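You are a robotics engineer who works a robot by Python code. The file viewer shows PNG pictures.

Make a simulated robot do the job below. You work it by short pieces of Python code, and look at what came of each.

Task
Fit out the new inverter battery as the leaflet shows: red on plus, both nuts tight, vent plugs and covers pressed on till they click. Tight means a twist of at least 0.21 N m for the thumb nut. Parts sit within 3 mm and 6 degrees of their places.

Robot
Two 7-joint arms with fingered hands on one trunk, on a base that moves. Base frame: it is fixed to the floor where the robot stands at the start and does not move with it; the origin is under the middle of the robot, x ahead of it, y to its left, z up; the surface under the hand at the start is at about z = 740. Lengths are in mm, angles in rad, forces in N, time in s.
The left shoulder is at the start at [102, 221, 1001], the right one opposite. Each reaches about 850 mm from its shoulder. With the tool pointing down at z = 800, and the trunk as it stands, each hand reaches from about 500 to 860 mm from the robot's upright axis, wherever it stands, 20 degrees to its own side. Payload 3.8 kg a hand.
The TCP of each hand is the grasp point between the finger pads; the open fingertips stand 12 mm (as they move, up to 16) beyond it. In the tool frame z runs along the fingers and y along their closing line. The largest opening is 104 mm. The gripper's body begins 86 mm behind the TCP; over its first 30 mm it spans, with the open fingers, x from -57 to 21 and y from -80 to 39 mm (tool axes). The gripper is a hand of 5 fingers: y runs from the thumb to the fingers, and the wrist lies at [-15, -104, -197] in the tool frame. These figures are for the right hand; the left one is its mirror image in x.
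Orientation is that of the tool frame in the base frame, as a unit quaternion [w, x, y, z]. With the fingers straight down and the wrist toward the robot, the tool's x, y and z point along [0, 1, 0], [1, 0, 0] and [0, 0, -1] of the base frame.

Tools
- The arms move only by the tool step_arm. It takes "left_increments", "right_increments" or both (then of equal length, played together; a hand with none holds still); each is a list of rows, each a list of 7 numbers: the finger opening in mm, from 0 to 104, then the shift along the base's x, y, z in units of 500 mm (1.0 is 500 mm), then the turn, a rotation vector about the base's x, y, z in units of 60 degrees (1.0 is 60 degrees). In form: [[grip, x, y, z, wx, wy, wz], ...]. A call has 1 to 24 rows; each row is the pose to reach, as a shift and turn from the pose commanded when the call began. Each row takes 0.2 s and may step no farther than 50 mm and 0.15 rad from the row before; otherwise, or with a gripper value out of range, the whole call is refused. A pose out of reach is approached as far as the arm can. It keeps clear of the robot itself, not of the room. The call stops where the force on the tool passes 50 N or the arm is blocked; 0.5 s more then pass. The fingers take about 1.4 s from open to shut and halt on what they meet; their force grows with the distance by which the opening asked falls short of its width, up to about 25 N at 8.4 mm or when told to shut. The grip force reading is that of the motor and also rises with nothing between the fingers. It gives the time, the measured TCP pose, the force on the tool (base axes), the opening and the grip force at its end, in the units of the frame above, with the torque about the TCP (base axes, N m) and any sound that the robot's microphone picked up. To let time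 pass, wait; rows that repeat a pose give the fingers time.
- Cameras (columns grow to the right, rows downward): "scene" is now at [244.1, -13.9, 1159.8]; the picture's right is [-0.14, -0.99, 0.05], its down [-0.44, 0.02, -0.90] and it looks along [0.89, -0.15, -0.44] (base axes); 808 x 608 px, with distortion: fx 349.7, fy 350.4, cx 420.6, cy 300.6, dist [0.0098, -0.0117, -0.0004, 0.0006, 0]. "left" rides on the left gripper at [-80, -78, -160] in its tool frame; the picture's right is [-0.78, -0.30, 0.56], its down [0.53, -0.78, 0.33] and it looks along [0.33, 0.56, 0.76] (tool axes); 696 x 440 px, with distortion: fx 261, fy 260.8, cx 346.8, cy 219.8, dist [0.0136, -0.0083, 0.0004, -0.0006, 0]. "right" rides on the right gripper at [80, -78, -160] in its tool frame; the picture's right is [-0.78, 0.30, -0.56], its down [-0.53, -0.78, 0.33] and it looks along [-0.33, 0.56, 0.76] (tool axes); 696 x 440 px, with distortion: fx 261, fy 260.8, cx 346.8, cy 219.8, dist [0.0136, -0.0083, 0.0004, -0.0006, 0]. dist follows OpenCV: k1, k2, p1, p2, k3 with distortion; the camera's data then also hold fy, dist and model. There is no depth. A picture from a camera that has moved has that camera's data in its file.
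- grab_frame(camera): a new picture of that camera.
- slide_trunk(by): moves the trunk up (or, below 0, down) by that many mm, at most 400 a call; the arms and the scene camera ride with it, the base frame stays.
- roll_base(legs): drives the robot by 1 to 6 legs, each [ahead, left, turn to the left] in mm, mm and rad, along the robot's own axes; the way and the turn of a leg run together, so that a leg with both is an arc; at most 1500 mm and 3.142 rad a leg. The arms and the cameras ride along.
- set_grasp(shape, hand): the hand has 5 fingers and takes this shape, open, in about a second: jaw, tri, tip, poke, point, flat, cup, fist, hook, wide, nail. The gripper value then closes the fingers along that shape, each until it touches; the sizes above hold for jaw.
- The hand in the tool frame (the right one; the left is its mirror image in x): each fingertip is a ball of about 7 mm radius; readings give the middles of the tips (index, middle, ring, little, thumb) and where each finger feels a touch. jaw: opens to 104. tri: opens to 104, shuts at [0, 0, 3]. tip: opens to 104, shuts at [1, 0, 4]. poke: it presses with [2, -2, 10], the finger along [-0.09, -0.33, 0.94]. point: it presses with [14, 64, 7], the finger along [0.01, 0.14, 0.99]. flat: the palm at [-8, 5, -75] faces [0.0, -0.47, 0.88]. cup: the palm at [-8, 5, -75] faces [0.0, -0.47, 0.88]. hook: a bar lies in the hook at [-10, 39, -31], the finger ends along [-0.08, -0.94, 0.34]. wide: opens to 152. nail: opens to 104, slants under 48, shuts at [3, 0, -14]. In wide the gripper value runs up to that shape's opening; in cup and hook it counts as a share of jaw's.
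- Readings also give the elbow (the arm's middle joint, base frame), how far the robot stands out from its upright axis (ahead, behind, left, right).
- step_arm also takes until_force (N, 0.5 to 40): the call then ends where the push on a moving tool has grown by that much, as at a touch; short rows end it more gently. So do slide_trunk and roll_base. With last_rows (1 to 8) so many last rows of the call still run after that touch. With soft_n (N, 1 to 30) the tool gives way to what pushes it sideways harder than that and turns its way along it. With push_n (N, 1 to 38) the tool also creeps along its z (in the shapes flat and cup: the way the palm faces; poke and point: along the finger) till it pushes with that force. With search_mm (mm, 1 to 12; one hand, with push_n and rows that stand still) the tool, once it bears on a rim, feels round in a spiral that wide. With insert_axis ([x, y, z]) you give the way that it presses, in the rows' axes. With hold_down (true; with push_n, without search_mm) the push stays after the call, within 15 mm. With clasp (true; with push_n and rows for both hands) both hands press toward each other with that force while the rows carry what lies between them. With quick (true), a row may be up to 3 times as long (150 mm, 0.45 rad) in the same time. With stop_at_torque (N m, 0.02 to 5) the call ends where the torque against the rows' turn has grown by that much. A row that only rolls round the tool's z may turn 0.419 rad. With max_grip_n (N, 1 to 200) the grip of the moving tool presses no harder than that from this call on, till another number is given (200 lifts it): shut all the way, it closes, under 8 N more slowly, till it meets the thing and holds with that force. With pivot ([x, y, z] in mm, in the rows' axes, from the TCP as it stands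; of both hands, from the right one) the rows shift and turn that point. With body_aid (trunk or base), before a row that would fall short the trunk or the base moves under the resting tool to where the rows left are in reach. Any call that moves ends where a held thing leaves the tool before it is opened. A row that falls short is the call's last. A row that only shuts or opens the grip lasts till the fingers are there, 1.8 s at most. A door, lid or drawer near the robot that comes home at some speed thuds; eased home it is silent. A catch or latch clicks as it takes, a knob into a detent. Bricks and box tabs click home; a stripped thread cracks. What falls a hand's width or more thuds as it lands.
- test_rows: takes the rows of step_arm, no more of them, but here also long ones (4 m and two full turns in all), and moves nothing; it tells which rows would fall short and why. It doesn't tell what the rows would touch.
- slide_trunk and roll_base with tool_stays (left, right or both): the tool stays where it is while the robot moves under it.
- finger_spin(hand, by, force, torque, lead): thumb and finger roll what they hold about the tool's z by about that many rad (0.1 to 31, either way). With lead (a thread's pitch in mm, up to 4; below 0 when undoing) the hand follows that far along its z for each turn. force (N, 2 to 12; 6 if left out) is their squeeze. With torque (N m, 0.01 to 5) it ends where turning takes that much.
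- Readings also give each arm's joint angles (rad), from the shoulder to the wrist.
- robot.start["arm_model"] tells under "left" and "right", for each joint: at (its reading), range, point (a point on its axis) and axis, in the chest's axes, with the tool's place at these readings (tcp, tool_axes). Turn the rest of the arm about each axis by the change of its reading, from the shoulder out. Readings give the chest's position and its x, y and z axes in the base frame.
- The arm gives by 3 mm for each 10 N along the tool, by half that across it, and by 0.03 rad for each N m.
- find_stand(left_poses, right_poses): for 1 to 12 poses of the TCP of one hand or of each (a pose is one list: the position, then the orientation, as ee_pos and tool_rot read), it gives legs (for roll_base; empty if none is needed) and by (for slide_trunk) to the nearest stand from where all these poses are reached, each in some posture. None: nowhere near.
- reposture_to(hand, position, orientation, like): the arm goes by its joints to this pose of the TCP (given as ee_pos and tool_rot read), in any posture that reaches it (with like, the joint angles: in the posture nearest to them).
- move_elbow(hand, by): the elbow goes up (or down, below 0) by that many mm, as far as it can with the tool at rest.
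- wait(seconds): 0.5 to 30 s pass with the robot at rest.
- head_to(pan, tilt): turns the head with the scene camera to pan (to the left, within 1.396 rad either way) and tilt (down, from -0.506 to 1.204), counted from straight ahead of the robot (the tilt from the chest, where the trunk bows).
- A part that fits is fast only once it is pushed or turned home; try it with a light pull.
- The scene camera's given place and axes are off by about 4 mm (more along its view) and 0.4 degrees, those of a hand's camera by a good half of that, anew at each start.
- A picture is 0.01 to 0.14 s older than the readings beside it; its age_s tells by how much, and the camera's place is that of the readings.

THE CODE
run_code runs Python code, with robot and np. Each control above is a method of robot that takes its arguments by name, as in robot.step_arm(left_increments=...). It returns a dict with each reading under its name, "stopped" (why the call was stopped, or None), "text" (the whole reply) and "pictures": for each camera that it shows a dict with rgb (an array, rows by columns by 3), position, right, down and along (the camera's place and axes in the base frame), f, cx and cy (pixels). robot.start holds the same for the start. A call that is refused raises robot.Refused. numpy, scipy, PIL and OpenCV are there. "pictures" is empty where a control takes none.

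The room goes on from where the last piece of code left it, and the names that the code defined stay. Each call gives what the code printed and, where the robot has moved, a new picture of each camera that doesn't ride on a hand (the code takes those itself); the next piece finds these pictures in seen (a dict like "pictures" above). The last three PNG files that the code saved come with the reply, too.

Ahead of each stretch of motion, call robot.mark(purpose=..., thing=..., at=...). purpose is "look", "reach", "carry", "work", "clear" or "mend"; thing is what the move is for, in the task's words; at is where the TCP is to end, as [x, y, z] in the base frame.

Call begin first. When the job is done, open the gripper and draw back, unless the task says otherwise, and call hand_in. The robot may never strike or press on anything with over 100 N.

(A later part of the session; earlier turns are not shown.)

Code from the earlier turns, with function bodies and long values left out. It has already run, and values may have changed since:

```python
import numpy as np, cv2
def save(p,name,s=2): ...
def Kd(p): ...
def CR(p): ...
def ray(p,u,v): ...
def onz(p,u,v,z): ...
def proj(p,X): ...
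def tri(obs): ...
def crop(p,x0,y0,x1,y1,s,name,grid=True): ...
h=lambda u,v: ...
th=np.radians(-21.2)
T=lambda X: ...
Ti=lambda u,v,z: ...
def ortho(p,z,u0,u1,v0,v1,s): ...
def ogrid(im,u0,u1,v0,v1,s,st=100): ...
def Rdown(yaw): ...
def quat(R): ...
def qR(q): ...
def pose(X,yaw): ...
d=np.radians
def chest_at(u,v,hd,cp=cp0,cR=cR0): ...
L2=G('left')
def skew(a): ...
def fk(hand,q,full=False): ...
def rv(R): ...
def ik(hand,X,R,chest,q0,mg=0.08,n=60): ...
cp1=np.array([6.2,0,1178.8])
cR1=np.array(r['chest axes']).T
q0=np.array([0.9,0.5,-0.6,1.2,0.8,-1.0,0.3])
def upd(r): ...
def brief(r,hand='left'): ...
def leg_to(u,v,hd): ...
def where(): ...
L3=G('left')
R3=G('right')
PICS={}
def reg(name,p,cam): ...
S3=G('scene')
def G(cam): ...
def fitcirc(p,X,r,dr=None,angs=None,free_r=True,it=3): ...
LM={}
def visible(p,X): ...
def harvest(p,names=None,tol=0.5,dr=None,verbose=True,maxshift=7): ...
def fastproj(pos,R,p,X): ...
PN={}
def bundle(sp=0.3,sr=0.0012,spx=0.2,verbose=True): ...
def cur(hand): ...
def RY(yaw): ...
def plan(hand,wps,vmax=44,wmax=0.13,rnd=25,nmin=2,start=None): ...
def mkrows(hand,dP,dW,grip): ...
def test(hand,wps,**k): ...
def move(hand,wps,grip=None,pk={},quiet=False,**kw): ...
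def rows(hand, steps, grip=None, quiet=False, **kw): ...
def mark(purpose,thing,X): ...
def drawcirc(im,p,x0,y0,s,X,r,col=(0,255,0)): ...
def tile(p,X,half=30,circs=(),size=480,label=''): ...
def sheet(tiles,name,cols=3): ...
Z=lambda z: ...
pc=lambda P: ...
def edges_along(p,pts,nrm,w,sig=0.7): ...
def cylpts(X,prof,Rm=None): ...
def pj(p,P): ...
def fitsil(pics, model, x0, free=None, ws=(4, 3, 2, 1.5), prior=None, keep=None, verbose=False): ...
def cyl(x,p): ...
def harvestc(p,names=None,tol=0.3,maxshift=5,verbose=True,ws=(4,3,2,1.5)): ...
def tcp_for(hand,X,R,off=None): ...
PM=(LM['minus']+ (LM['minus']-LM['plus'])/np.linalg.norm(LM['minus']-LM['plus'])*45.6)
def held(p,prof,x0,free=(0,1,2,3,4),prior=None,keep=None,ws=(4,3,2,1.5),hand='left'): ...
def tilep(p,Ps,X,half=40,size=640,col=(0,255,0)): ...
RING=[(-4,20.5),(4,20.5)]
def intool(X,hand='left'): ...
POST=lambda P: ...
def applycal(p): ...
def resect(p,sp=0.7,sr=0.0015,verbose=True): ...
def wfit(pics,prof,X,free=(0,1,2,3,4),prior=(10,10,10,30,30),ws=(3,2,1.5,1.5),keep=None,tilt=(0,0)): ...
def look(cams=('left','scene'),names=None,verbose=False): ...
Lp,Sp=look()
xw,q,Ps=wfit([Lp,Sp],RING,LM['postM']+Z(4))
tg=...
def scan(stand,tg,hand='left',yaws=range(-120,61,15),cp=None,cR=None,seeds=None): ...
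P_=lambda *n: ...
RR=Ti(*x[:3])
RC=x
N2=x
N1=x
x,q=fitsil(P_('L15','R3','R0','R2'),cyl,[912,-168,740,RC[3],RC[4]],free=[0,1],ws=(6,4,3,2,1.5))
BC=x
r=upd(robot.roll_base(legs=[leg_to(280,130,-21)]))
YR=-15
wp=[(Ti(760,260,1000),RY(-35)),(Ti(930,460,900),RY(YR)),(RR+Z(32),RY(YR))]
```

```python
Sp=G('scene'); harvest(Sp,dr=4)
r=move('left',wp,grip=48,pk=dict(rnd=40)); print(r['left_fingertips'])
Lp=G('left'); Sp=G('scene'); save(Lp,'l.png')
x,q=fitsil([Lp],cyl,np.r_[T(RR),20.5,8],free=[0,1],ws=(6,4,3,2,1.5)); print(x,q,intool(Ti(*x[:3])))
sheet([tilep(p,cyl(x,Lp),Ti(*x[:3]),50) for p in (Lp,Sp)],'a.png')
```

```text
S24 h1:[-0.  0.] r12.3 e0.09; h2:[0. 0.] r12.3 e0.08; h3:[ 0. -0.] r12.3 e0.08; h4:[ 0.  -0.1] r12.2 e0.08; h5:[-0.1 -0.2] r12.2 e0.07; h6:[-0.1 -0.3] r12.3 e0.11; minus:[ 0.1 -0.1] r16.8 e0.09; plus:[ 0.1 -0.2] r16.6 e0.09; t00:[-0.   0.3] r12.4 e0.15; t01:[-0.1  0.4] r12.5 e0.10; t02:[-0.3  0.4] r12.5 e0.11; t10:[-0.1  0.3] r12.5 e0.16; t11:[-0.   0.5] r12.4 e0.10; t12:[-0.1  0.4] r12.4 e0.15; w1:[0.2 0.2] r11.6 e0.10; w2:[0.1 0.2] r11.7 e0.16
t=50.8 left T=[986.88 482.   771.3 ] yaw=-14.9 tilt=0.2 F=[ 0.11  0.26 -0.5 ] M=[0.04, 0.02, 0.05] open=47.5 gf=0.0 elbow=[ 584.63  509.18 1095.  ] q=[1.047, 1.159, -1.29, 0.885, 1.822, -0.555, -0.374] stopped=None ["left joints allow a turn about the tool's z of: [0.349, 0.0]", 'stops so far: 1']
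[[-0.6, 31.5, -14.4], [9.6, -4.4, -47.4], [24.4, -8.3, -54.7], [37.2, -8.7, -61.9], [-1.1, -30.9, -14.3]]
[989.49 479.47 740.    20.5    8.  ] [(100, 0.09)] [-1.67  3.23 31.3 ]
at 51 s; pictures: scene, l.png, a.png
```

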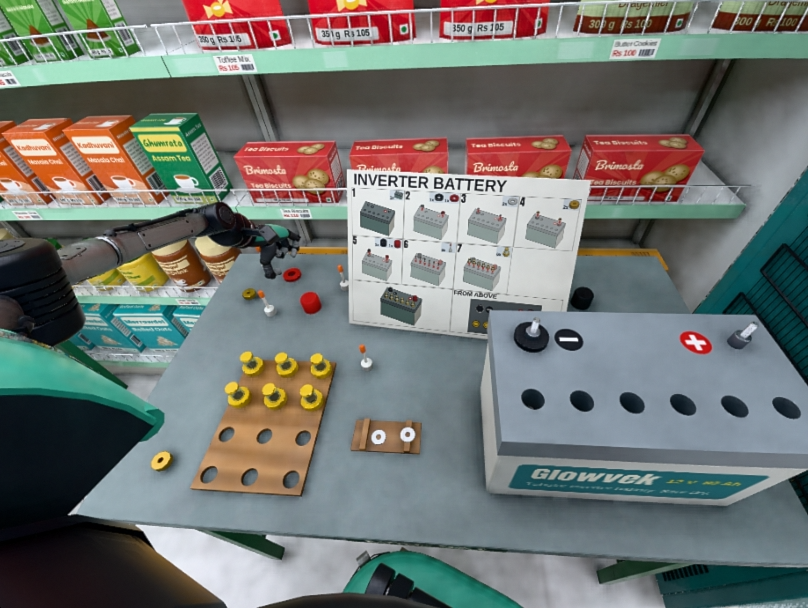

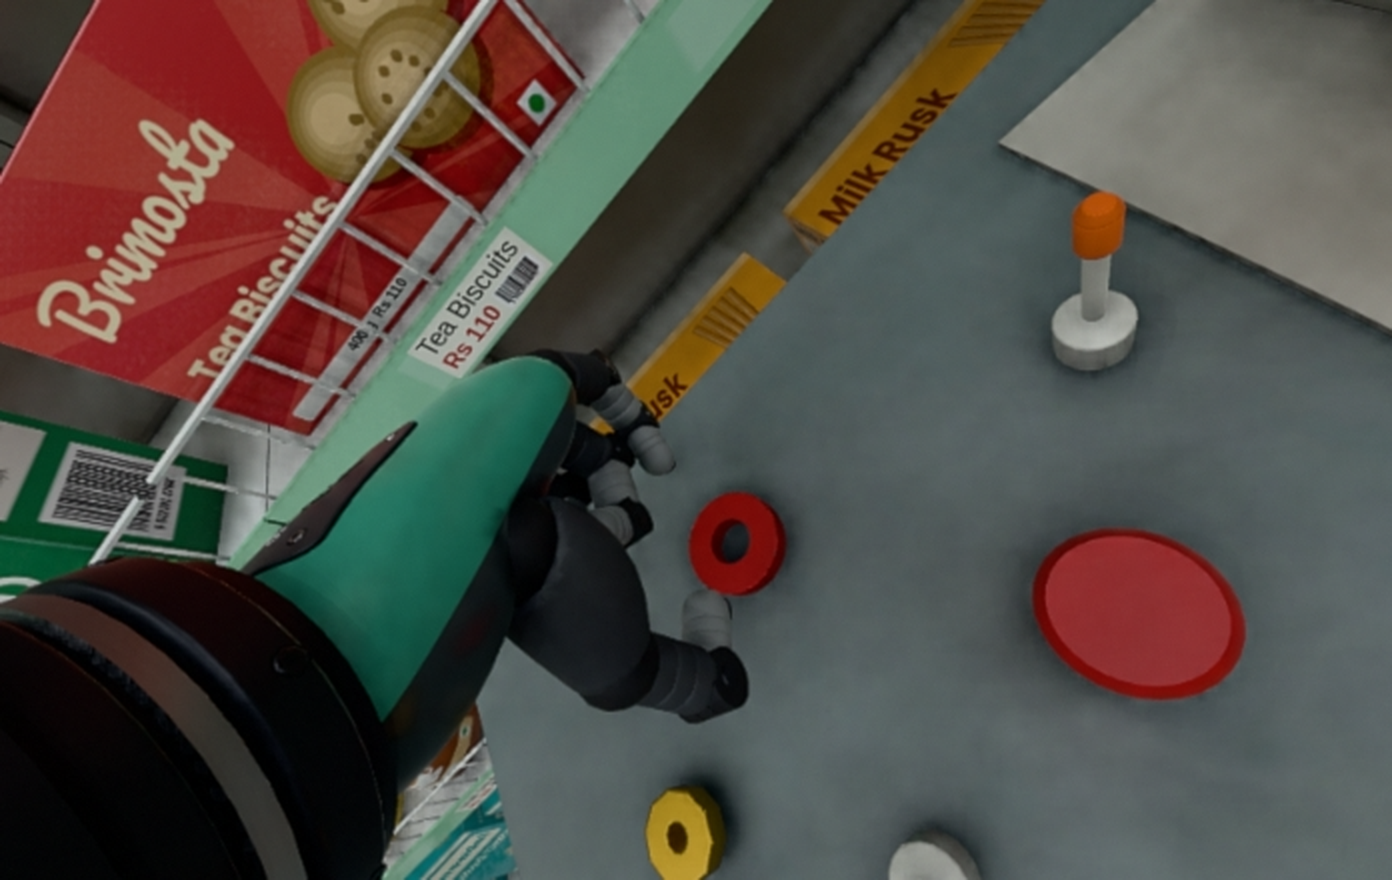

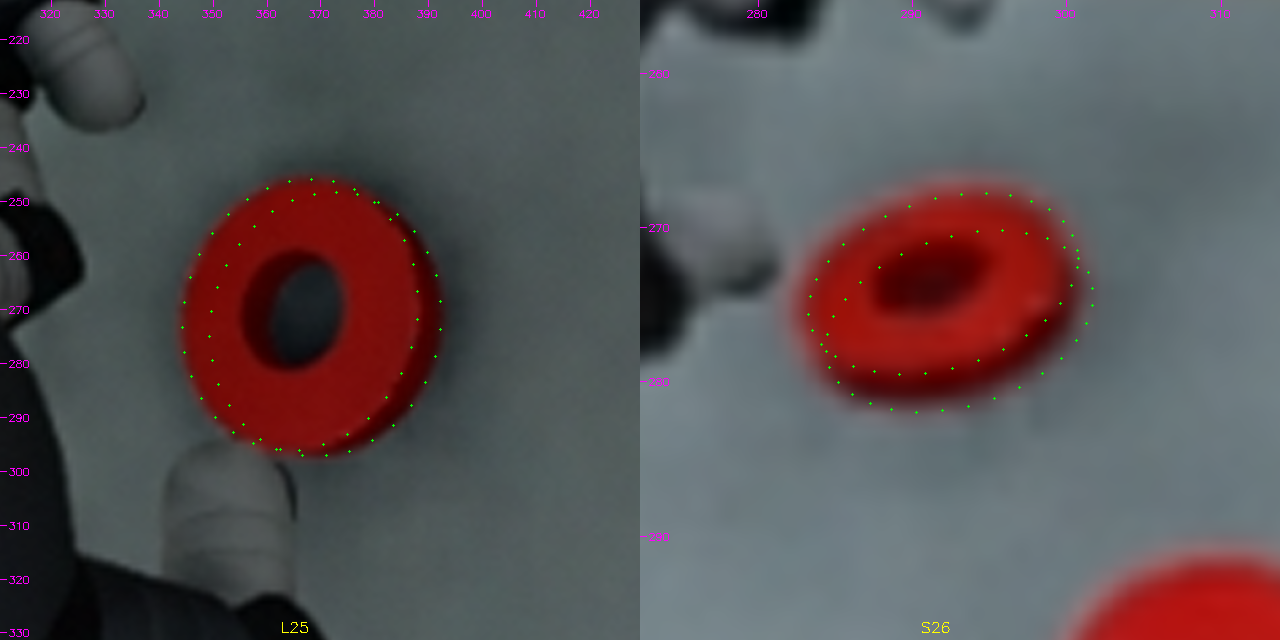

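```python
def tshift(X,want=(-1,0),hand='left'):
    X0,R=cur(hand); t=R.T@(X-X0); return T(R@np.array([t[0]-want[0],t[1]-want[1],0]))[:2]
e=tshift(Ti(*x[:3]))
r=rows('left',[(e[0],e[1],-10),(e[0],e[1],-22),(e[0],e[1],-27)])
Lp=G('left')
x,q=fitsil([Lp],cyl,x,free=[0,1],ws=(6,4,3,2,1.5)); print(x,q,intool(Ti(*x[:3])))
sheet([tilep(Lp,cyl(x,Lp),Ti(*x[:3]),50)],'a.png')
```

```text
t=52.2 left T=[989.55 481.21 745.3 ] yaw=-14.9 tilt=0.2 F=[-1.12 -0.43  0.1 ] M=[0.0, 0.0, 0.0] open=47.5 gf=0.1 elbow=[ 595.45  493.74 1077.1 ] q=[1.002, 1.08, -1.253, 0.773, 1.873, -0.538, -0.468] stopped=None ["left joints allow a turn about the tool's z of: [0.175, 0.0]", 'stops so far: 1']
[990.22 480.93 740.    20.5    8.  ] [(98, 0.11)] [-0.08  0.73  5.3 ]
at 52 s; pictures: scene, a.png
```

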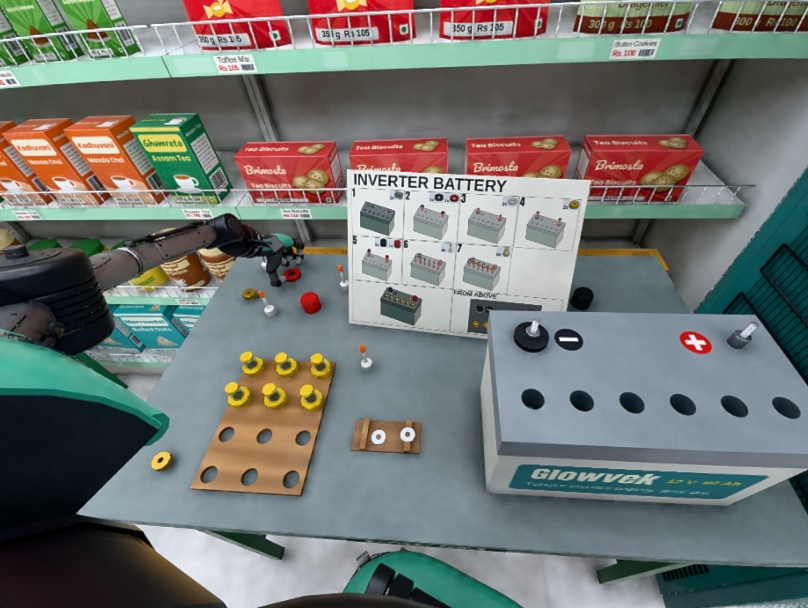

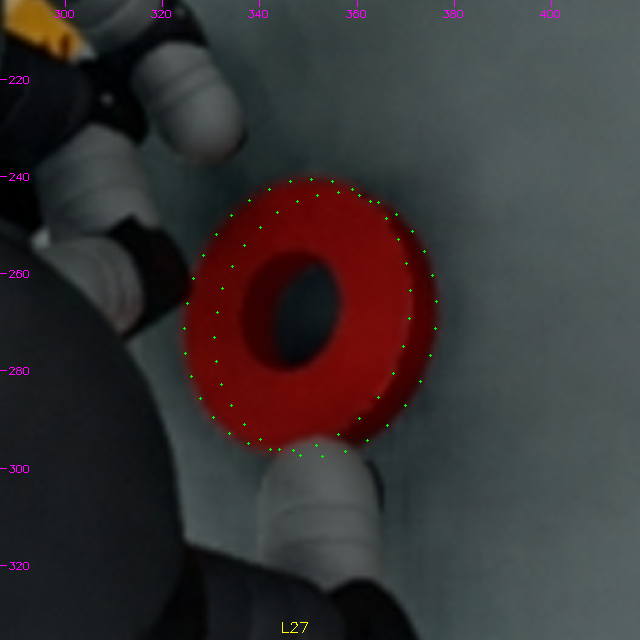

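```python
e=tshift(Ti(*x[:3]),(-1.7,0.3))
r=rows('left',[(e[0],e[1],-4),(e[0],e[1],-7)]+[(e[0],e[1],-8)]*3,push_n=3)
if r['left_contact_force'][2]<1.5: r=rows('left',[(0,0,0)]*4,push_n=3)
r=rows('left',[(0,0,0)]*3,grip=0,push_n=3,max_grip_n=5); print(r['left_fingertips'])
mark("carry","red ring",LM['postP'])
if 25<r['left_opening']<46:
    r=rows('left',[(0,0,8*i) for i in range(1,4)]+[(0,0,45),(0,0,75),(0,0,95)]); print(r['left_fingertips'])
Lp=G('left')
x,q,Ps=held(Lp,RING,[-1,0,-10.5,0,0],prior=[10,10,1,30,30]); print(x,q)
sheet([tilep(Lp,Ps,cur('left')[0])],'a.png')
```

```text
t=53.5 left T=[992.92 483.59 733.8 ] yaw=-14.9 tilt=0.2 F=[-0.34 -0.24  3.5 ] M=[0.04, 0.05, -0.01] open=47.5 gf=0.1 elbow=[ 598.98  484.92 1066.4 ] q=[0.984, 1.028, -1.22, 0.689, 1.909, -0.541, -0.543] stopped=None ["left joints allow a turn about the tool's z of: [0.0, 0.0]", 'stops so far: 1']
    left_touch [None, None, None, None, [2.9, -26.2, -6.6]]
t=55.3 left T=[991.23 481.86 733.6 ] yaw=-14.9 tilt=0.2 F=[-0.87  0.31  3.7 ] M=[-0.03, -0.03, -0.01] open=36.5 gf=5.1 elbow=[ 598.87  483.27 1066.8 ] q=[0.981, 1.028, -1.218, 0.689, 1.911, -0.539, -0.546] stopped=None ["left joints allow a turn about the tool's z of: [0.0, 0.0]", 'stops so far: 1']
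    left_touch [[-4.1, 21.1, -12.1], None, None, None, [1.4, -21.1, -10.8]]
[[-1.7, 25.0, -12.9], [9.6, -3.1, -56.7], [24.5, -6.0, -62.8], [36.5, -6.1, -68.0], [-1.3, -26.0, -15.2]]
t=57.1 left T=[991.08 483.63 826.2 ] yaw=-14.9 tilt=0.2 F=[ 0.75  0.29 -0.1 ] M=[0.0, 0.01, -0.01] open=36.0 gf=4.8 elbow=[ 579.85  527.06 1116.7 ] q=[1.107, 1.246, -1.244, 1.009, 1.703, -0.653, -0.258] stopped=None ["left joints allow a turn about the tool's z of: [0.524, -1.92]", 'stops so far: 1']
    left_touch [[-2.1, 19.8, -12.9], None, None, None, [1.9, -20.3, -11.8]]
[[-1.7, 25.0, -12.9], [8.8, -2.3, -57.0], [24.7, -5.5, -64.2], [36.4, -6.1, -69.0], [-1.3, -26.0, -15.2]]
[-2.63 -0.94 -9.79  1.14  2.9 ] [(94, 0.15)]
at 57 s; pictures: scene, a.png
```

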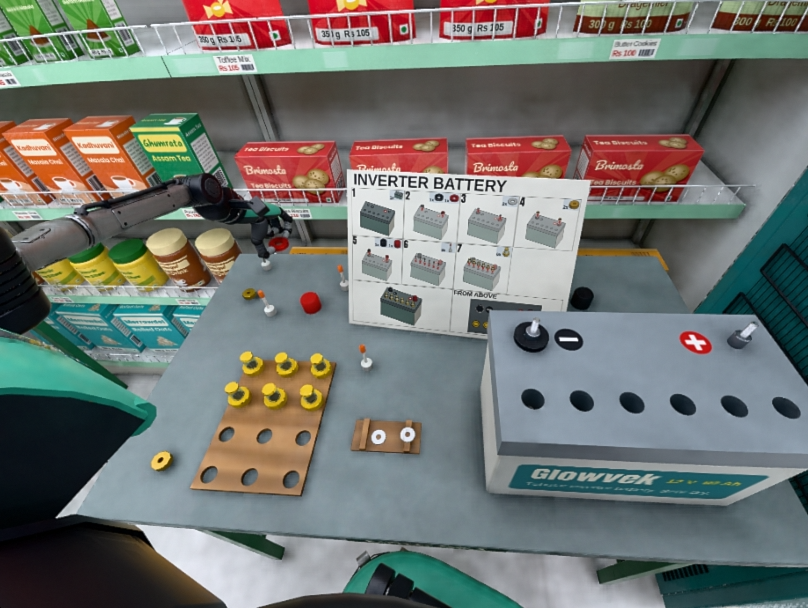

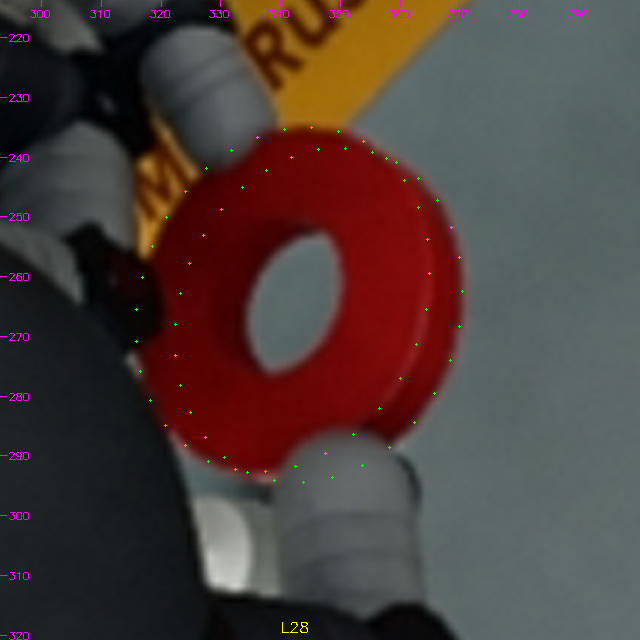

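```python
HO=np.array([-1.5,-0.3,-10])
PM=LM['postM'].copy();PP=LM['postP'].copy()
R=RY(-60); X=PP+Z(50)-R@HO
wp=[(Ti(870,440,950),RY(-22)),(Ti(700,200,1025),RY(-42)),(Ti(666,-190,1025),R),(X,R)]
t=test('left',wp,rnd=40)
if 'every row' in t['text']:
    r=move('left',wp,pk=dict(rnd=40,vmax=47))
    Lp,Sp,Rp=look(('left','scene','right'),verbose=True)
    X0,R=cur('left')
    xw,q,Ps=wfit([Lp,Sp,Rp],RING,X0+R@HO); print(xw,q,'post',T(PP),'tool',intool(Ti(*xw[:3])))
    sheet([tilep(p,Ps+POST(PP),PP+Z(30),45,480) for p in (Lp,Sp,Rp)],'a.png')
```

```text
test 23 every row is in reach
left fingertips at the last pose, as now bent (base frame): [[538.0, -487.0, 997.0], [545.0, -459.0, 1040.0], [560.0, -453.0, 1047.0], [571.0, -451.0, 1052.0], [531.0, -437.0, 998.0]]
t=61.9 left T=[ 667.64 -237.43  984.4 ] yaw=-60.4 tilt=0.0 F=[-0.47 -0.18  0.2 ] M=[-0.01, -0.03, -0.04] open=35.7 gf=4.9 elbow=[ 644.87  184.38 1123.9 ] q=[1.491, -0.002, -1.325, 1.388, 0.937, -1.257, 0.675] stopped=None ["left joints allow a turn about the tool's z of: [1.396, -1.222]", 'stops so far: 1']
    left_touch [[-1.9, 19.8, -14.0], None, None, None, [1.2, -20.4, -12.4]]
L29 h5:[-0.2 -0.3] r12.3 e0.05; h6:[-0.6 -0.3] r12.3 e0.07; plus:[-0.2 -0.7] r16.9 e0.10
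resect L29 3 [-0.31  0.31  0.19] [-0.1  -0.07 -0.17] rms 0.12
S30 h1:[0.1 0.2] r12.2 e0.08; h2:[0.2 0.2] r12.3 e0.06; h3:[0.2 0.1] r12.3 e0.07; h4:[0.1 0.1] r12.3 e0.08; h5:[ 0.1 -0. ] r12.3 e0.07; h6:[ 0.1 -0.2] r12.3 e0.09; minus:[0.3 0.2] r16.8 e0.10; plus:[ 0.3 -0. ] r16.7 e0.12; t00:[-0.1  0.5] r12.4 e0.11; t01:[0.  0.6] r12.5 e0.10; t02:[-0.1  0.6] r12.5 e0.09; t10:[0.1 0.4] r12.5 e0.14; t11:[0.1 0.7] r12.4 e0.15; t12:[0.1 0.5] r12.4 e0.12; w1:[0.2 0.4] r11.6 e0.12; w2:[0.2 0.4] r11.7 e0.18
resect S30 16 [0.5  0.18 0.41] [-0.01 -0.01  0.01] rms 0.04
R31 h2:[-0.7 -0.2] r12.0 e0.12; h3:[-0.7 -0.2] r12.1 e0.18
resect R31 2 [-0.06 -0.25  0.06] [0.03 0.   0.03] rms 0.01
[ 665.95 -239.03  994.87    2.78   -3.93] [(95, 0.17), (92, 0.16), (58, 0.48)] post [ 666.41 -236.6   943.88] tool [ -2.26   0.55 -10.47]
at 62 s; pictures: scene, a.png
```

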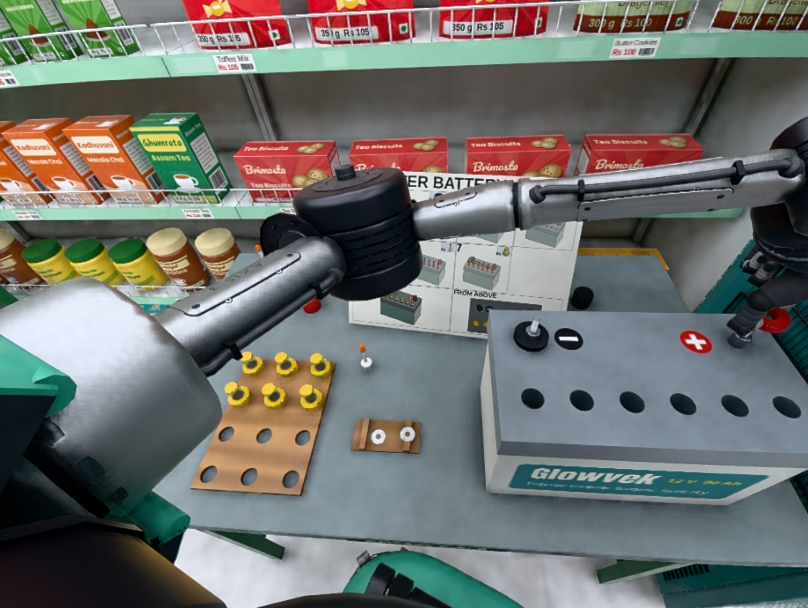

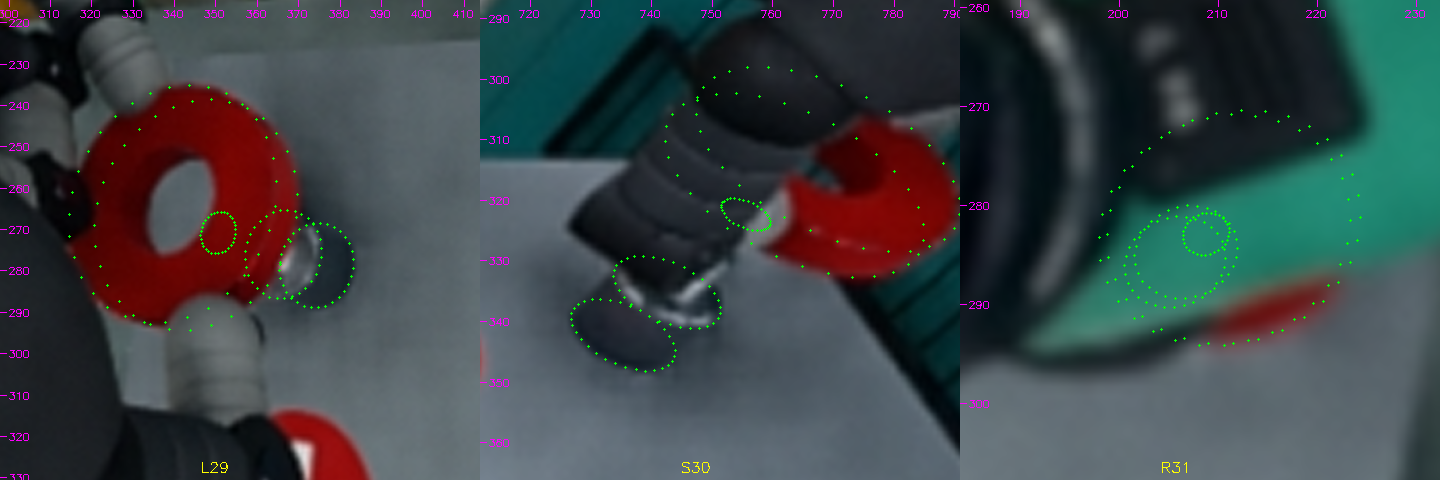

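```python
e=T(PP)-xw[:3]; HO=intool(Ti(*xw[:3]))
r=rows('left',[(e[0],e[1],-6),(e[0],e[1],-19),(e[0],e[1],-27),(e[0],e[1],-30)])
Lp,Sp=look()
X0,R=cur('left')
xw,q,Ps=wfit([Lp,Sp],RING,X0+R@HO,prior=(10,10,1.5,30,30)); print(xw,q,'post',T(PP),'tool',intool(Ti(*xw[:3])))
sheet([tilep(p,Ps+POST(PP),PP+Z(20),40,640) for p in (Lp,Sp)],'a.png')
```

```text
t=63.0 left T=[ 667.75 -234.93  954.5 ] yaw=-60.3 tilt=0.1 F=[-1.15 -0.34  0.8 ] M=[0.0, 0.0, 0.0] open=35.7 gf=4.8 elbow=[ 645.31  189.59 1106.7 ] q=[1.438, 0.017, -1.356, 1.403, 0.892, -1.213, 0.686] stopped=None ["left joints allow a turn about the tool's z of: [1.396, -1.222]", 'stops so far: 1']
    left_touch [[-2.1, 20.7, -13.9], None, None, None, [2.0, -20.8, -12.6]]
[ 667.42 -236.03  964.47    0.59   -3.39] [(94, 0.15), (86, 0.27)] post [ 666.41 -236.6   943.88] tool [-0.83  0.82 -9.97]
at 63 s; pictures: scene, a.png
```

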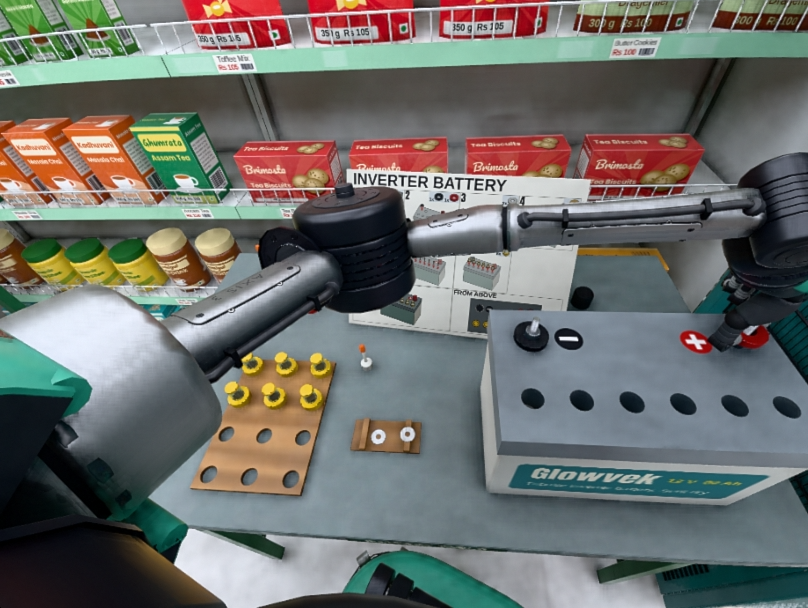

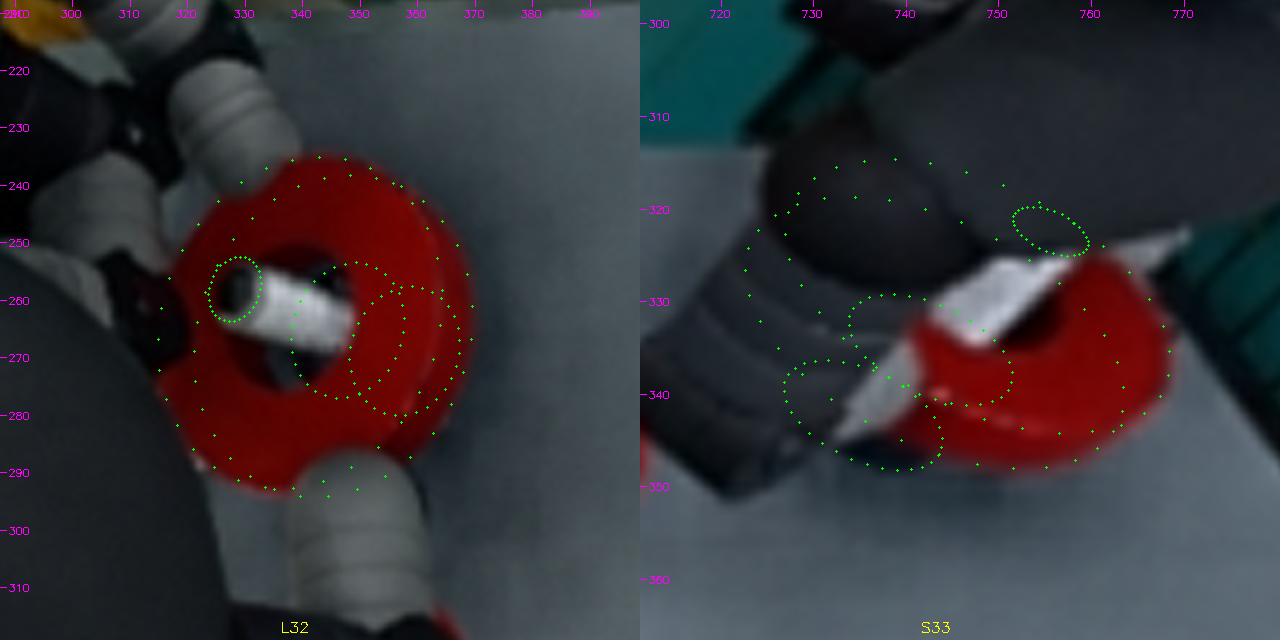

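```python
e=(T(PP)-xw[:3])*0.8
r=rows('left',[(e[0],e[1],-0.5)]+[(e[0],e[1],-2.5*i) for i in range(1,9)],until_force=3)
Lp,Sp=look()
X0,R=cur('left')
xw,q,Ps=wfit([Lp,Sp],RING,X0+R@HO,prior=(10,10,1.5,30,30)); print(xw,q,'post',T(PP),'tool',intool(Ti(*xw[:3])))
sheet([tilep(p,Ps+POST(PP),PP+Z(20),40,640) for p in (Lp,Sp)],'a.png')
```

```text
t=65.5 left T=[ 667.5  -233.73  937.3 ] yaw=-60.2 tilt=0.0 F=[-0.98  0.05  1.2 ] M=[0.04, 0.05, 0.01] open=35.7 gf=4.6 elbow=[ 639.67  190.3  1101.7 ] q=[1.419, 0.019, -1.384, 1.393, 0.878, -1.18, 0.695] stopped=stopped in row 9 (left hand): the force on the tool changed by as much as was asked; the commanded pose now lies on the row's line, as far along as the tool got ["left joints allow a turn about the tool's z of: [1.396, -1.222]", 'stops so far: 1', "stopped in row 9 (left hand): the force on the tool changed by as much as was asked; the commanded pose now lies on the row's line, as far along as the tool got"]
    left_touch [[-2.9, 19.8, -13.9], [2.1, 1.3, -38.5], None, None, [-0.5, -21.0, -13.0]]
[ 665.89 -235.64  949.2     0.18   -2.79] [(97, 0.18), (86, 0.22)] post [ 666.41 -236.6   943.88] tool [ -2.34   0.85 -11.9 ]
at 65 s; pictures: scene, a.png
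```

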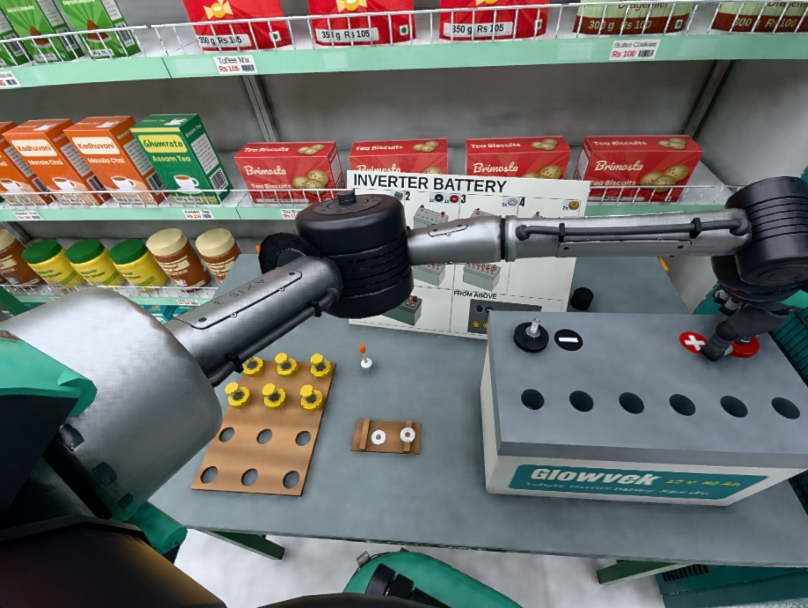

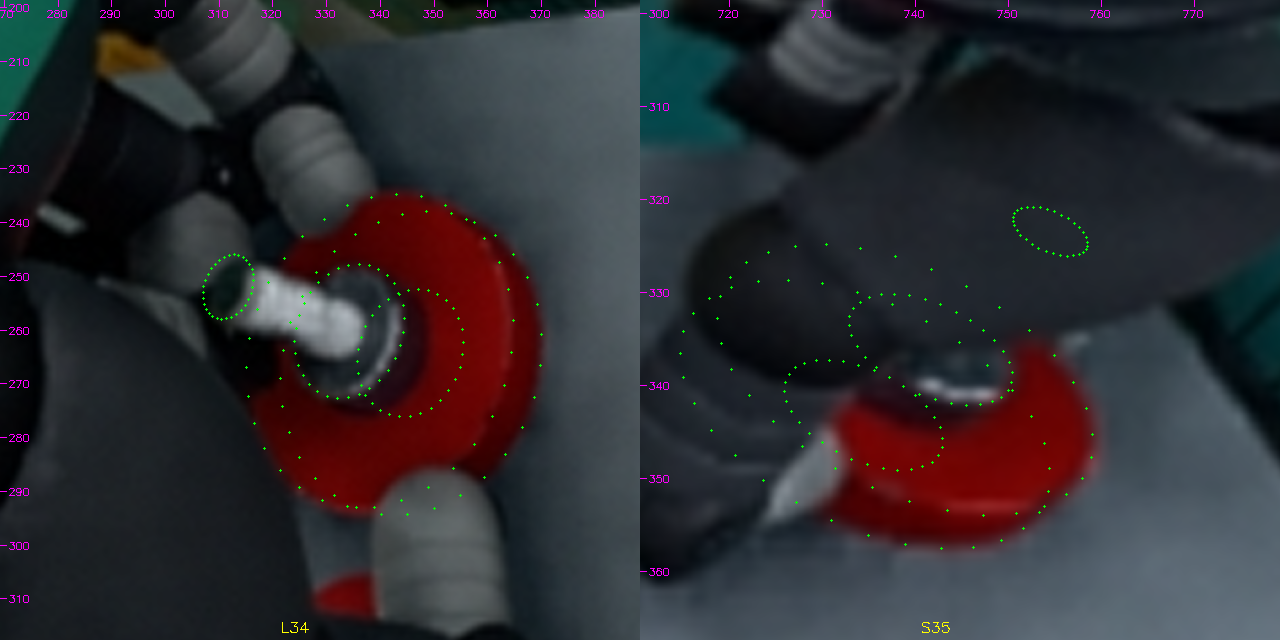

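```python
mark("clear","red ring",cur('left')[0]+Z(65))
r=rows('left',[(0.8,0.4,0)],grip=45)
r=rows('left',[(0.5,0.3,6),(1,.5,20),(1,.5,45),(1,.5,62)])
Lp,Sp=look()
xw,q,Ps=wfit([Lp,Sp],RING,PP+Z(5)); print(xw,q,'post',T(PP))
sheet([tilep(p,Ps,PP+Z(20),40,640) for p in (Lp,Sp)],'a.png')
W1=LM['w1'];W2=LM['w2']
sheet([tile(p,(W1+W2)/2,75,size=640) for p in P_('S24','L3')],'b.png')
```

```text
t=66.8 left T=[ 668.3  -234.71  938.2 ] yaw=-60.2 tilt=0.0 F=[0.09 0.04 2.8 ] M=[0.06, -0.05, 0.0] open=44.9 gf=0.0 elbow=[ 641.87  191.26 1104.  ] q=[1.419, 0.021, -1.384, 1.395, 0.88, -1.182, 0.695] stopped=None ["left joints allow a turn about the tool's z of: [1.396, -1.222]", 'stops so far: 1']
    left_touch [None, None, None, None, [3.3, -25.1, -7.2]]
t=68.1 left T=[ 667.63 -235.18  998.6 ] yaw=-60.2 tilt=0.1 F=[ 0.48 -0.67  0.4 ] M=[0.01, -0.01, 0.01] open=43.2 gf=0.0 elbow=[ 644.83  186.4  1125.3 ] q=[1.499, 0.005, -1.3, 1.403, 0.946, -1.283, 0.668] stopped=None ["left joints allow a turn about the tool's z of: [1.396, -1.222]", 'stops so far: 1']
[ 665.42 -235.42  948.56   -0.58   -1.25] [(99, 0.12), (97, 0.1)] post [ 666.41 -236.6   943.88]
at 68 s; pictures: scene, a.png, b.png
```

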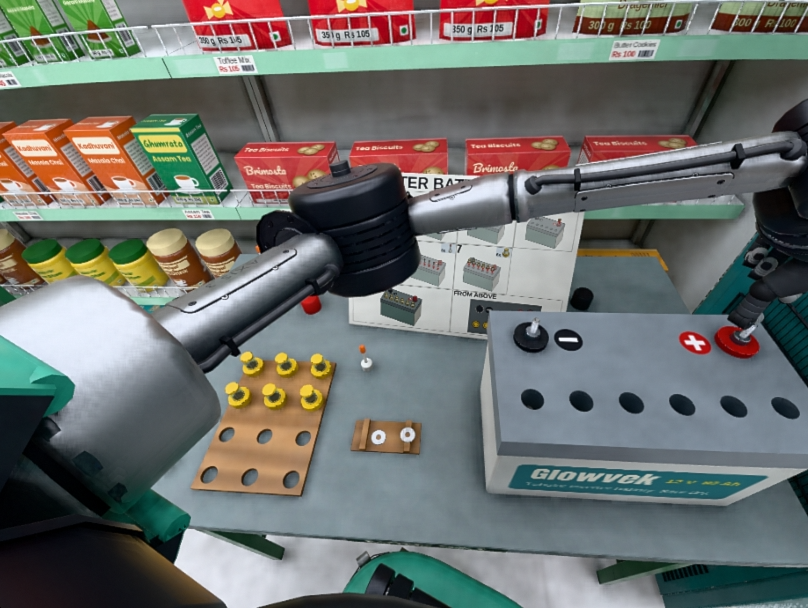

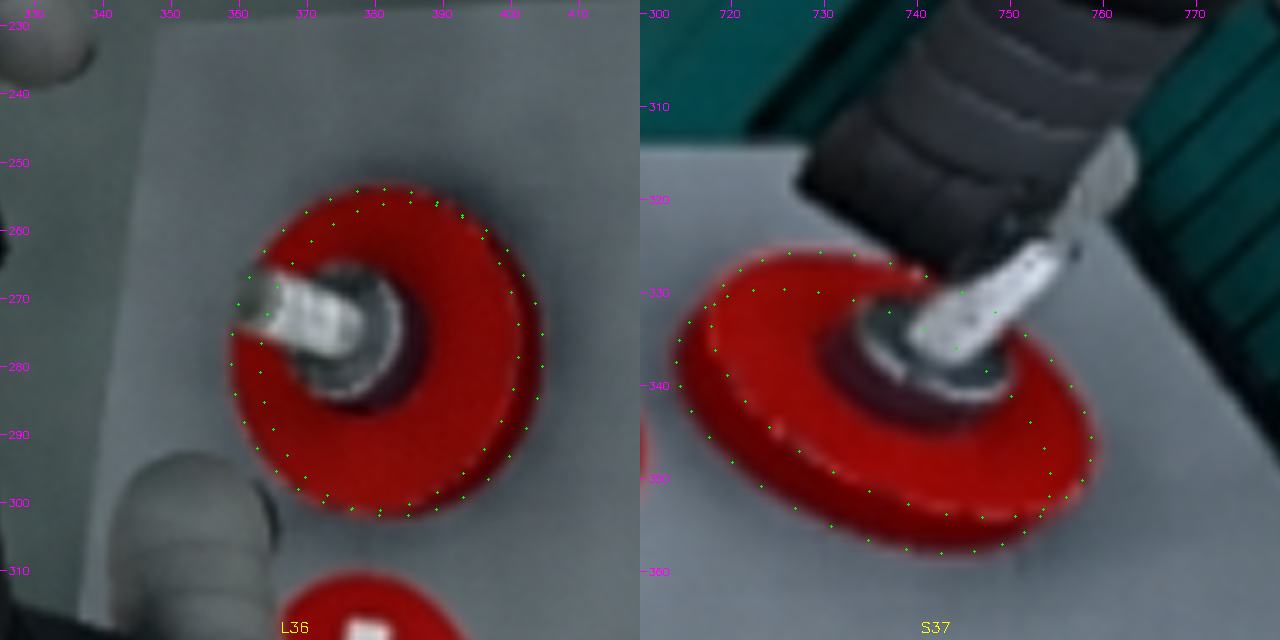

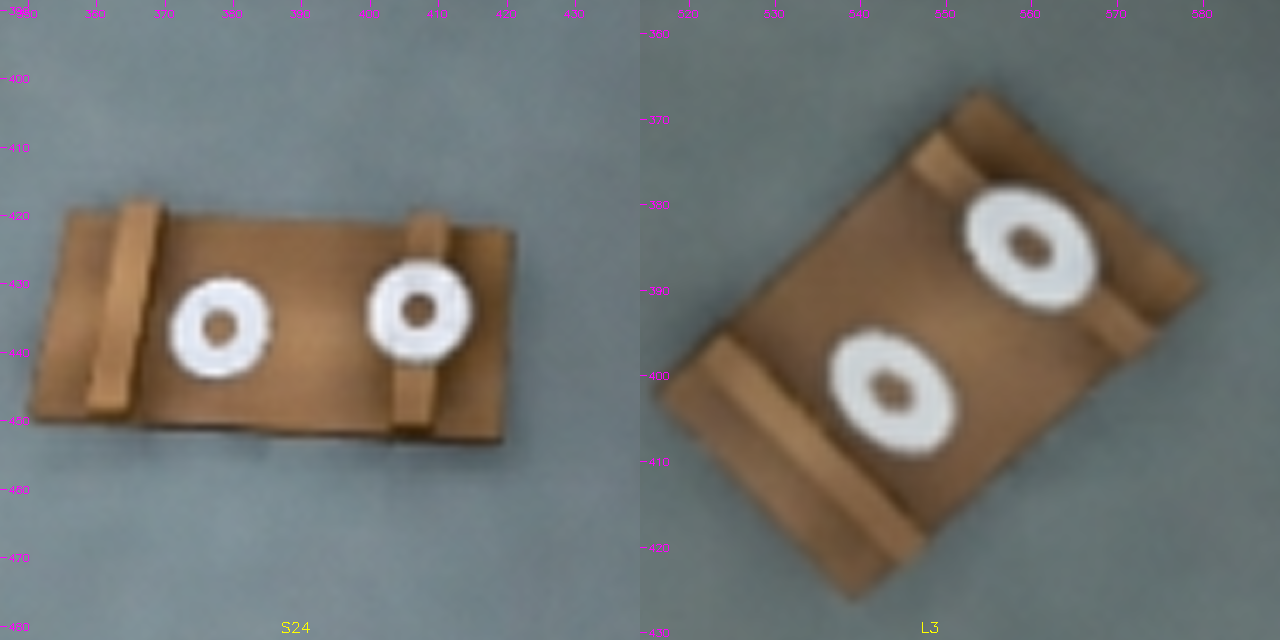

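```python
R=RY(-88)
wp=[(Ti(650,-150,1025),RY(-65)),(Ti(620,150,1015),RY(-85)),(Ti(615,175,900),R),(Ti(615.6,169,768),R)]
t=test('left',wp+[(Ti(615.6,169,737),R)],rnd=30)
if 'every row' in t['text']:
    mark("reach","washer",Ti(615,169,738))
    r=move('left',wp,grip=36,pk=dict(rnd=30)); print(r['left_fingertips'])
    Lp=G('left');Sp=G('scene'); save(Lp,'l.png')
    harvest(Lp,dr=4);harvest(Sp,dr=4)
```

```text
test 17 left hand would fall short: row 11 (row 11: joint 4 at its end (1 is at the shoulder); short by 20.0 mm and 0.017 rad; another posture of the arm reaches the last pose; with body_aid the robot looks for a place from which the rows are in reach)
left fingertips at the last pose, as now bent (base frame): [[626.0, -91.0, 752.0], [646.0, -64.0, 786.0], [663.0, -65.0, 795.0], [673.0, -69.0, 800.0], [646.0, -35.0, 752.0]]
at 68 s; pictures: scene
```

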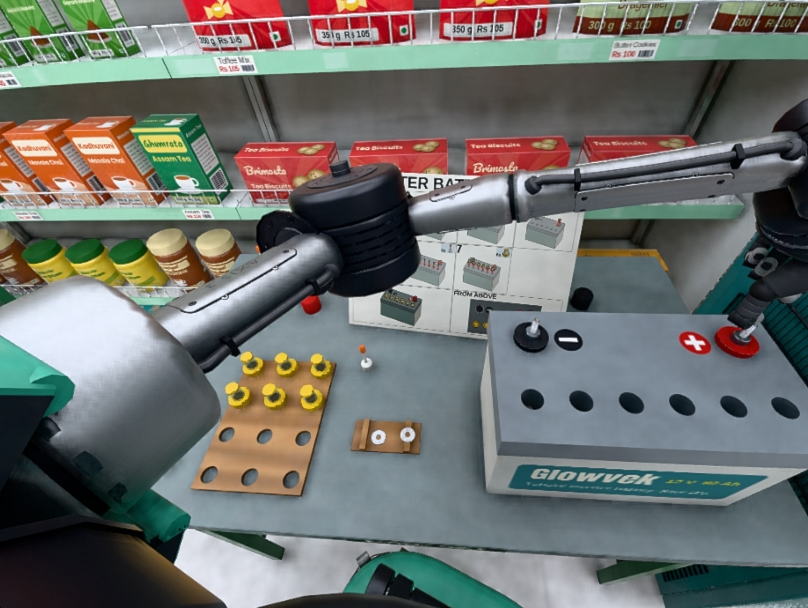

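```python
wp=[(Ti(680,-150,1025),RY(-65)),(Ti(700,140,1015),RY(-80)),(Ti(660,180,880),R),(Ti(615.6,169,800),R),(Ti(615.6,169,768),R)]
t=test('left',wp+[(Ti(615.6,169,737),R)],rnd=30)
if 'every row' in t['text']:
    mark("reach","washer",Ti(615,169,738))
    r=move('left',wp,grip=36,pk=dict(rnd=30)); print(r['left_fingertips'])
    Lp=G('left');Sp=G('scene'); save(Lp,'l.png')
    harvest(Lp,dr=4);harvest(Sp,dr=4)
```

```text
test 18 every row is in reach
left fingertips at the last pose, as now bent (base frame): [[626.0, -91.0, 752.0], [646.0, -64.0, 786.0], [663.0, -65.0, 795.0], [673.0, -69.0, 800.0], [646.0, -35.0, 752.0]]
t=72.0 left T=[618.87 170.11 769.5 ] yaw=-87.7 tilt=0.2 F=[ 0.26  0.42 -0.2 ] M=[0.02, -0.03, 0.03] open=36.6 gf=0.1 elbow=[ 535.48  558.76 1109.6 ] q=[0.735, 1.374, -1.319, 2.244, 1.208, -0.541, -0.361] stopped=None ["left joints allow a turn about the tool's z of: [3.665, -2.094]", 'stops so far: 1']
[[-1.9, 25.9, -14.1], [9.1, -4.0, -47.5], [24.8, -6.3, -55.2], [35.8, -7.5, -61.4], [-1.3, -26.7, -14.9]]
L38 w1:[-0.2  0.4] r11.8 e0.14; w2:[-0.2  0.7] r12.0 e0.16
S39 h1:[ 0.1 -0.1] r12.3 e0.06; h2:[ 0.1 -0. ] r12.3 e0.08; h3:[ 0.1 -0.2] r12.3 e0.05; h4:[ 0.  -0.2] r12.2 e0.07; h5:[ 0.1 -0.3] r12.2 e0.06; h6:[ 0.  -0.4] r12.3 e0.10; minus:[ 0.2 -0.2] r16.8 e0.10; plus:[ 0.2 -0.3] r16.6 e0.10; t00:[0.  0.3] r12.4 e0.09; t01:[-0.1  0.4] r12.5 e0.10; t02:[-0.1  0.3] r12.6 e0.09; t11:[0.  0.3] r12.4 e0.09; t12:[0.  0.3] r12.4 e0.11; w1:[0.3 0.3] r11.6 e0.12; w2:[-0.   0.1] r12.1 e0.14
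at 72 s; pictures: scene, l.png
```

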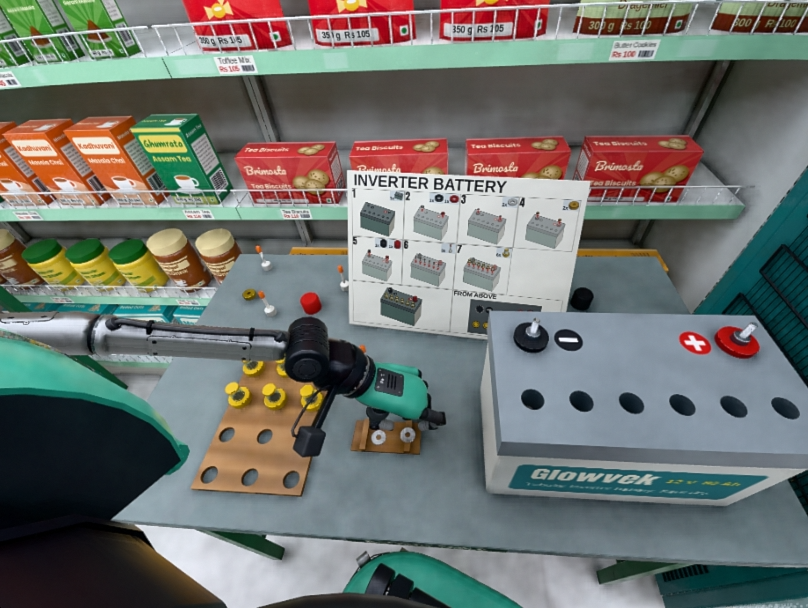

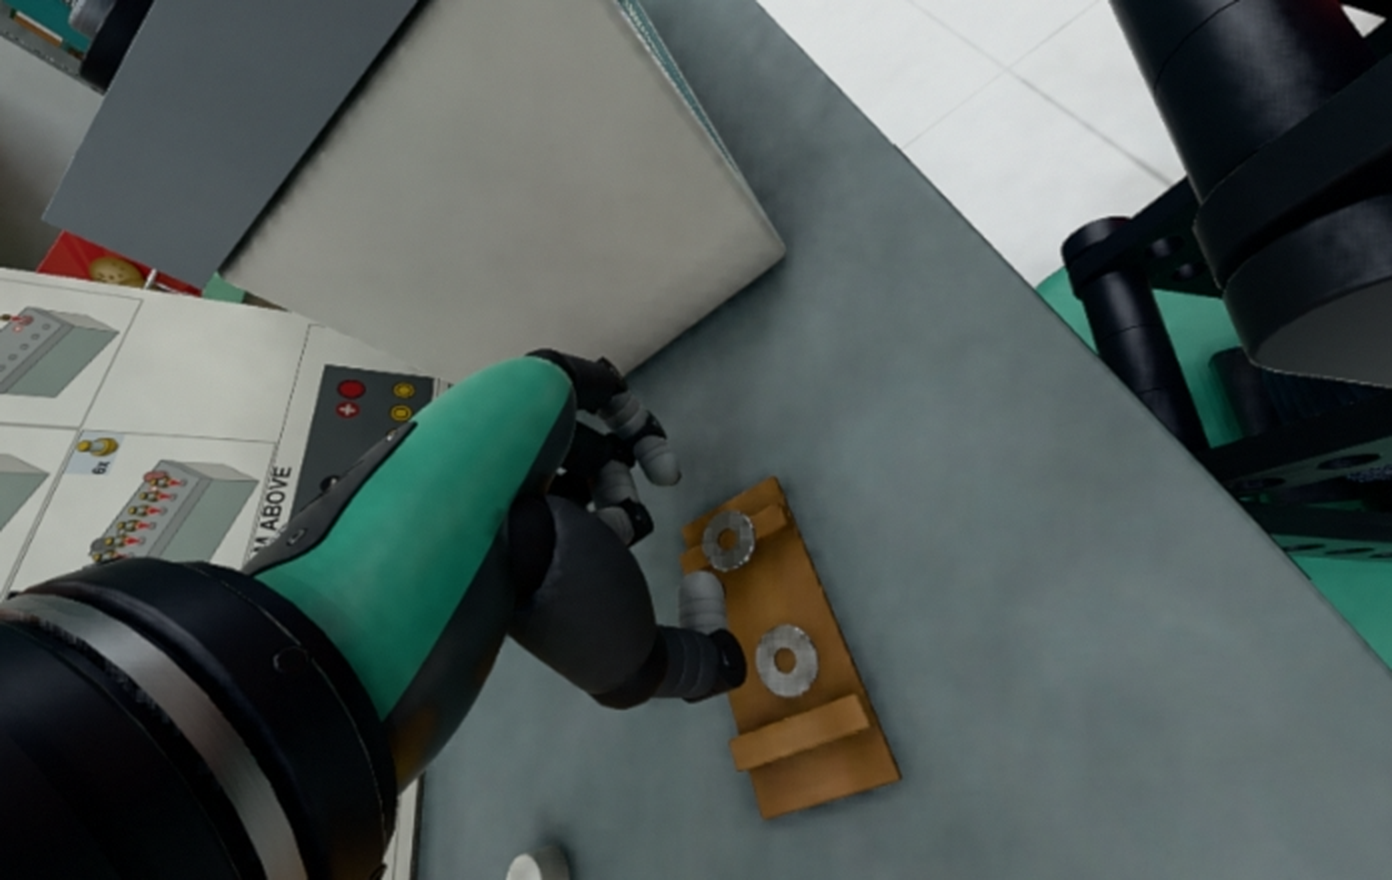

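```python
f=fitcirc(Lp,LM['w2'],11.9,dr=3); print(T(f[0]),f[1:]); e=tshift(f[0],(-1.6,-0.4)); print(e)
r=rows('left',[(e[0],e[1],-10),(e[0],e[1],-20),(e[0],e[1],-24)])
Lp=G('left'); Sp=G('scene')
f=fitcirc(Lp,LM['w2'],11.9,dr=3); print(T(f[0]),f[1:],intool(f[0]),r['left_fingertips'])
sheet([tilep(p,[cylpts(f[0],[(0,12),(0,4.2)])],f[0],45,640) for p in (Lp,Sp)],'a.png')
```

```text
[614.82 169.56 753.  ] (np.float64(12.018399514206093), np.float64(0.16078768080711825))
[-2.5 -0.9]
t=72.8 left T=[616.08 168.17 745.3 ] yaw=-87.8 tilt=0.1 F=[-1.23 -0.69 -0.5 ] M=[0.03, 0.01, 0.0] open=36.6 gf=0.0 elbow=[ 534.4   551.04 1095.6 ] q=[0.698, 1.33, -1.34, 2.192, 1.155, -0.508, -0.354] stopped=None ["left joints allow a turn about the tool's z of: [3.84, 0.0]", 'stops so far: 1']
[613.64 169.41 753.  ] (np.float64(11.87252121621003), np.float64(0.13974145995238274)) [-2.38 -1.33 -7.7 ] [[-1.9, 25.9, -14.1], [9.1, -4.0, -47.5], [24.8, -6.3, -55.2], [35.8, -7.5, -61.4], [-1.3, -26.7, -14.9]]
at 73 s; pictures: scene, a.png
```

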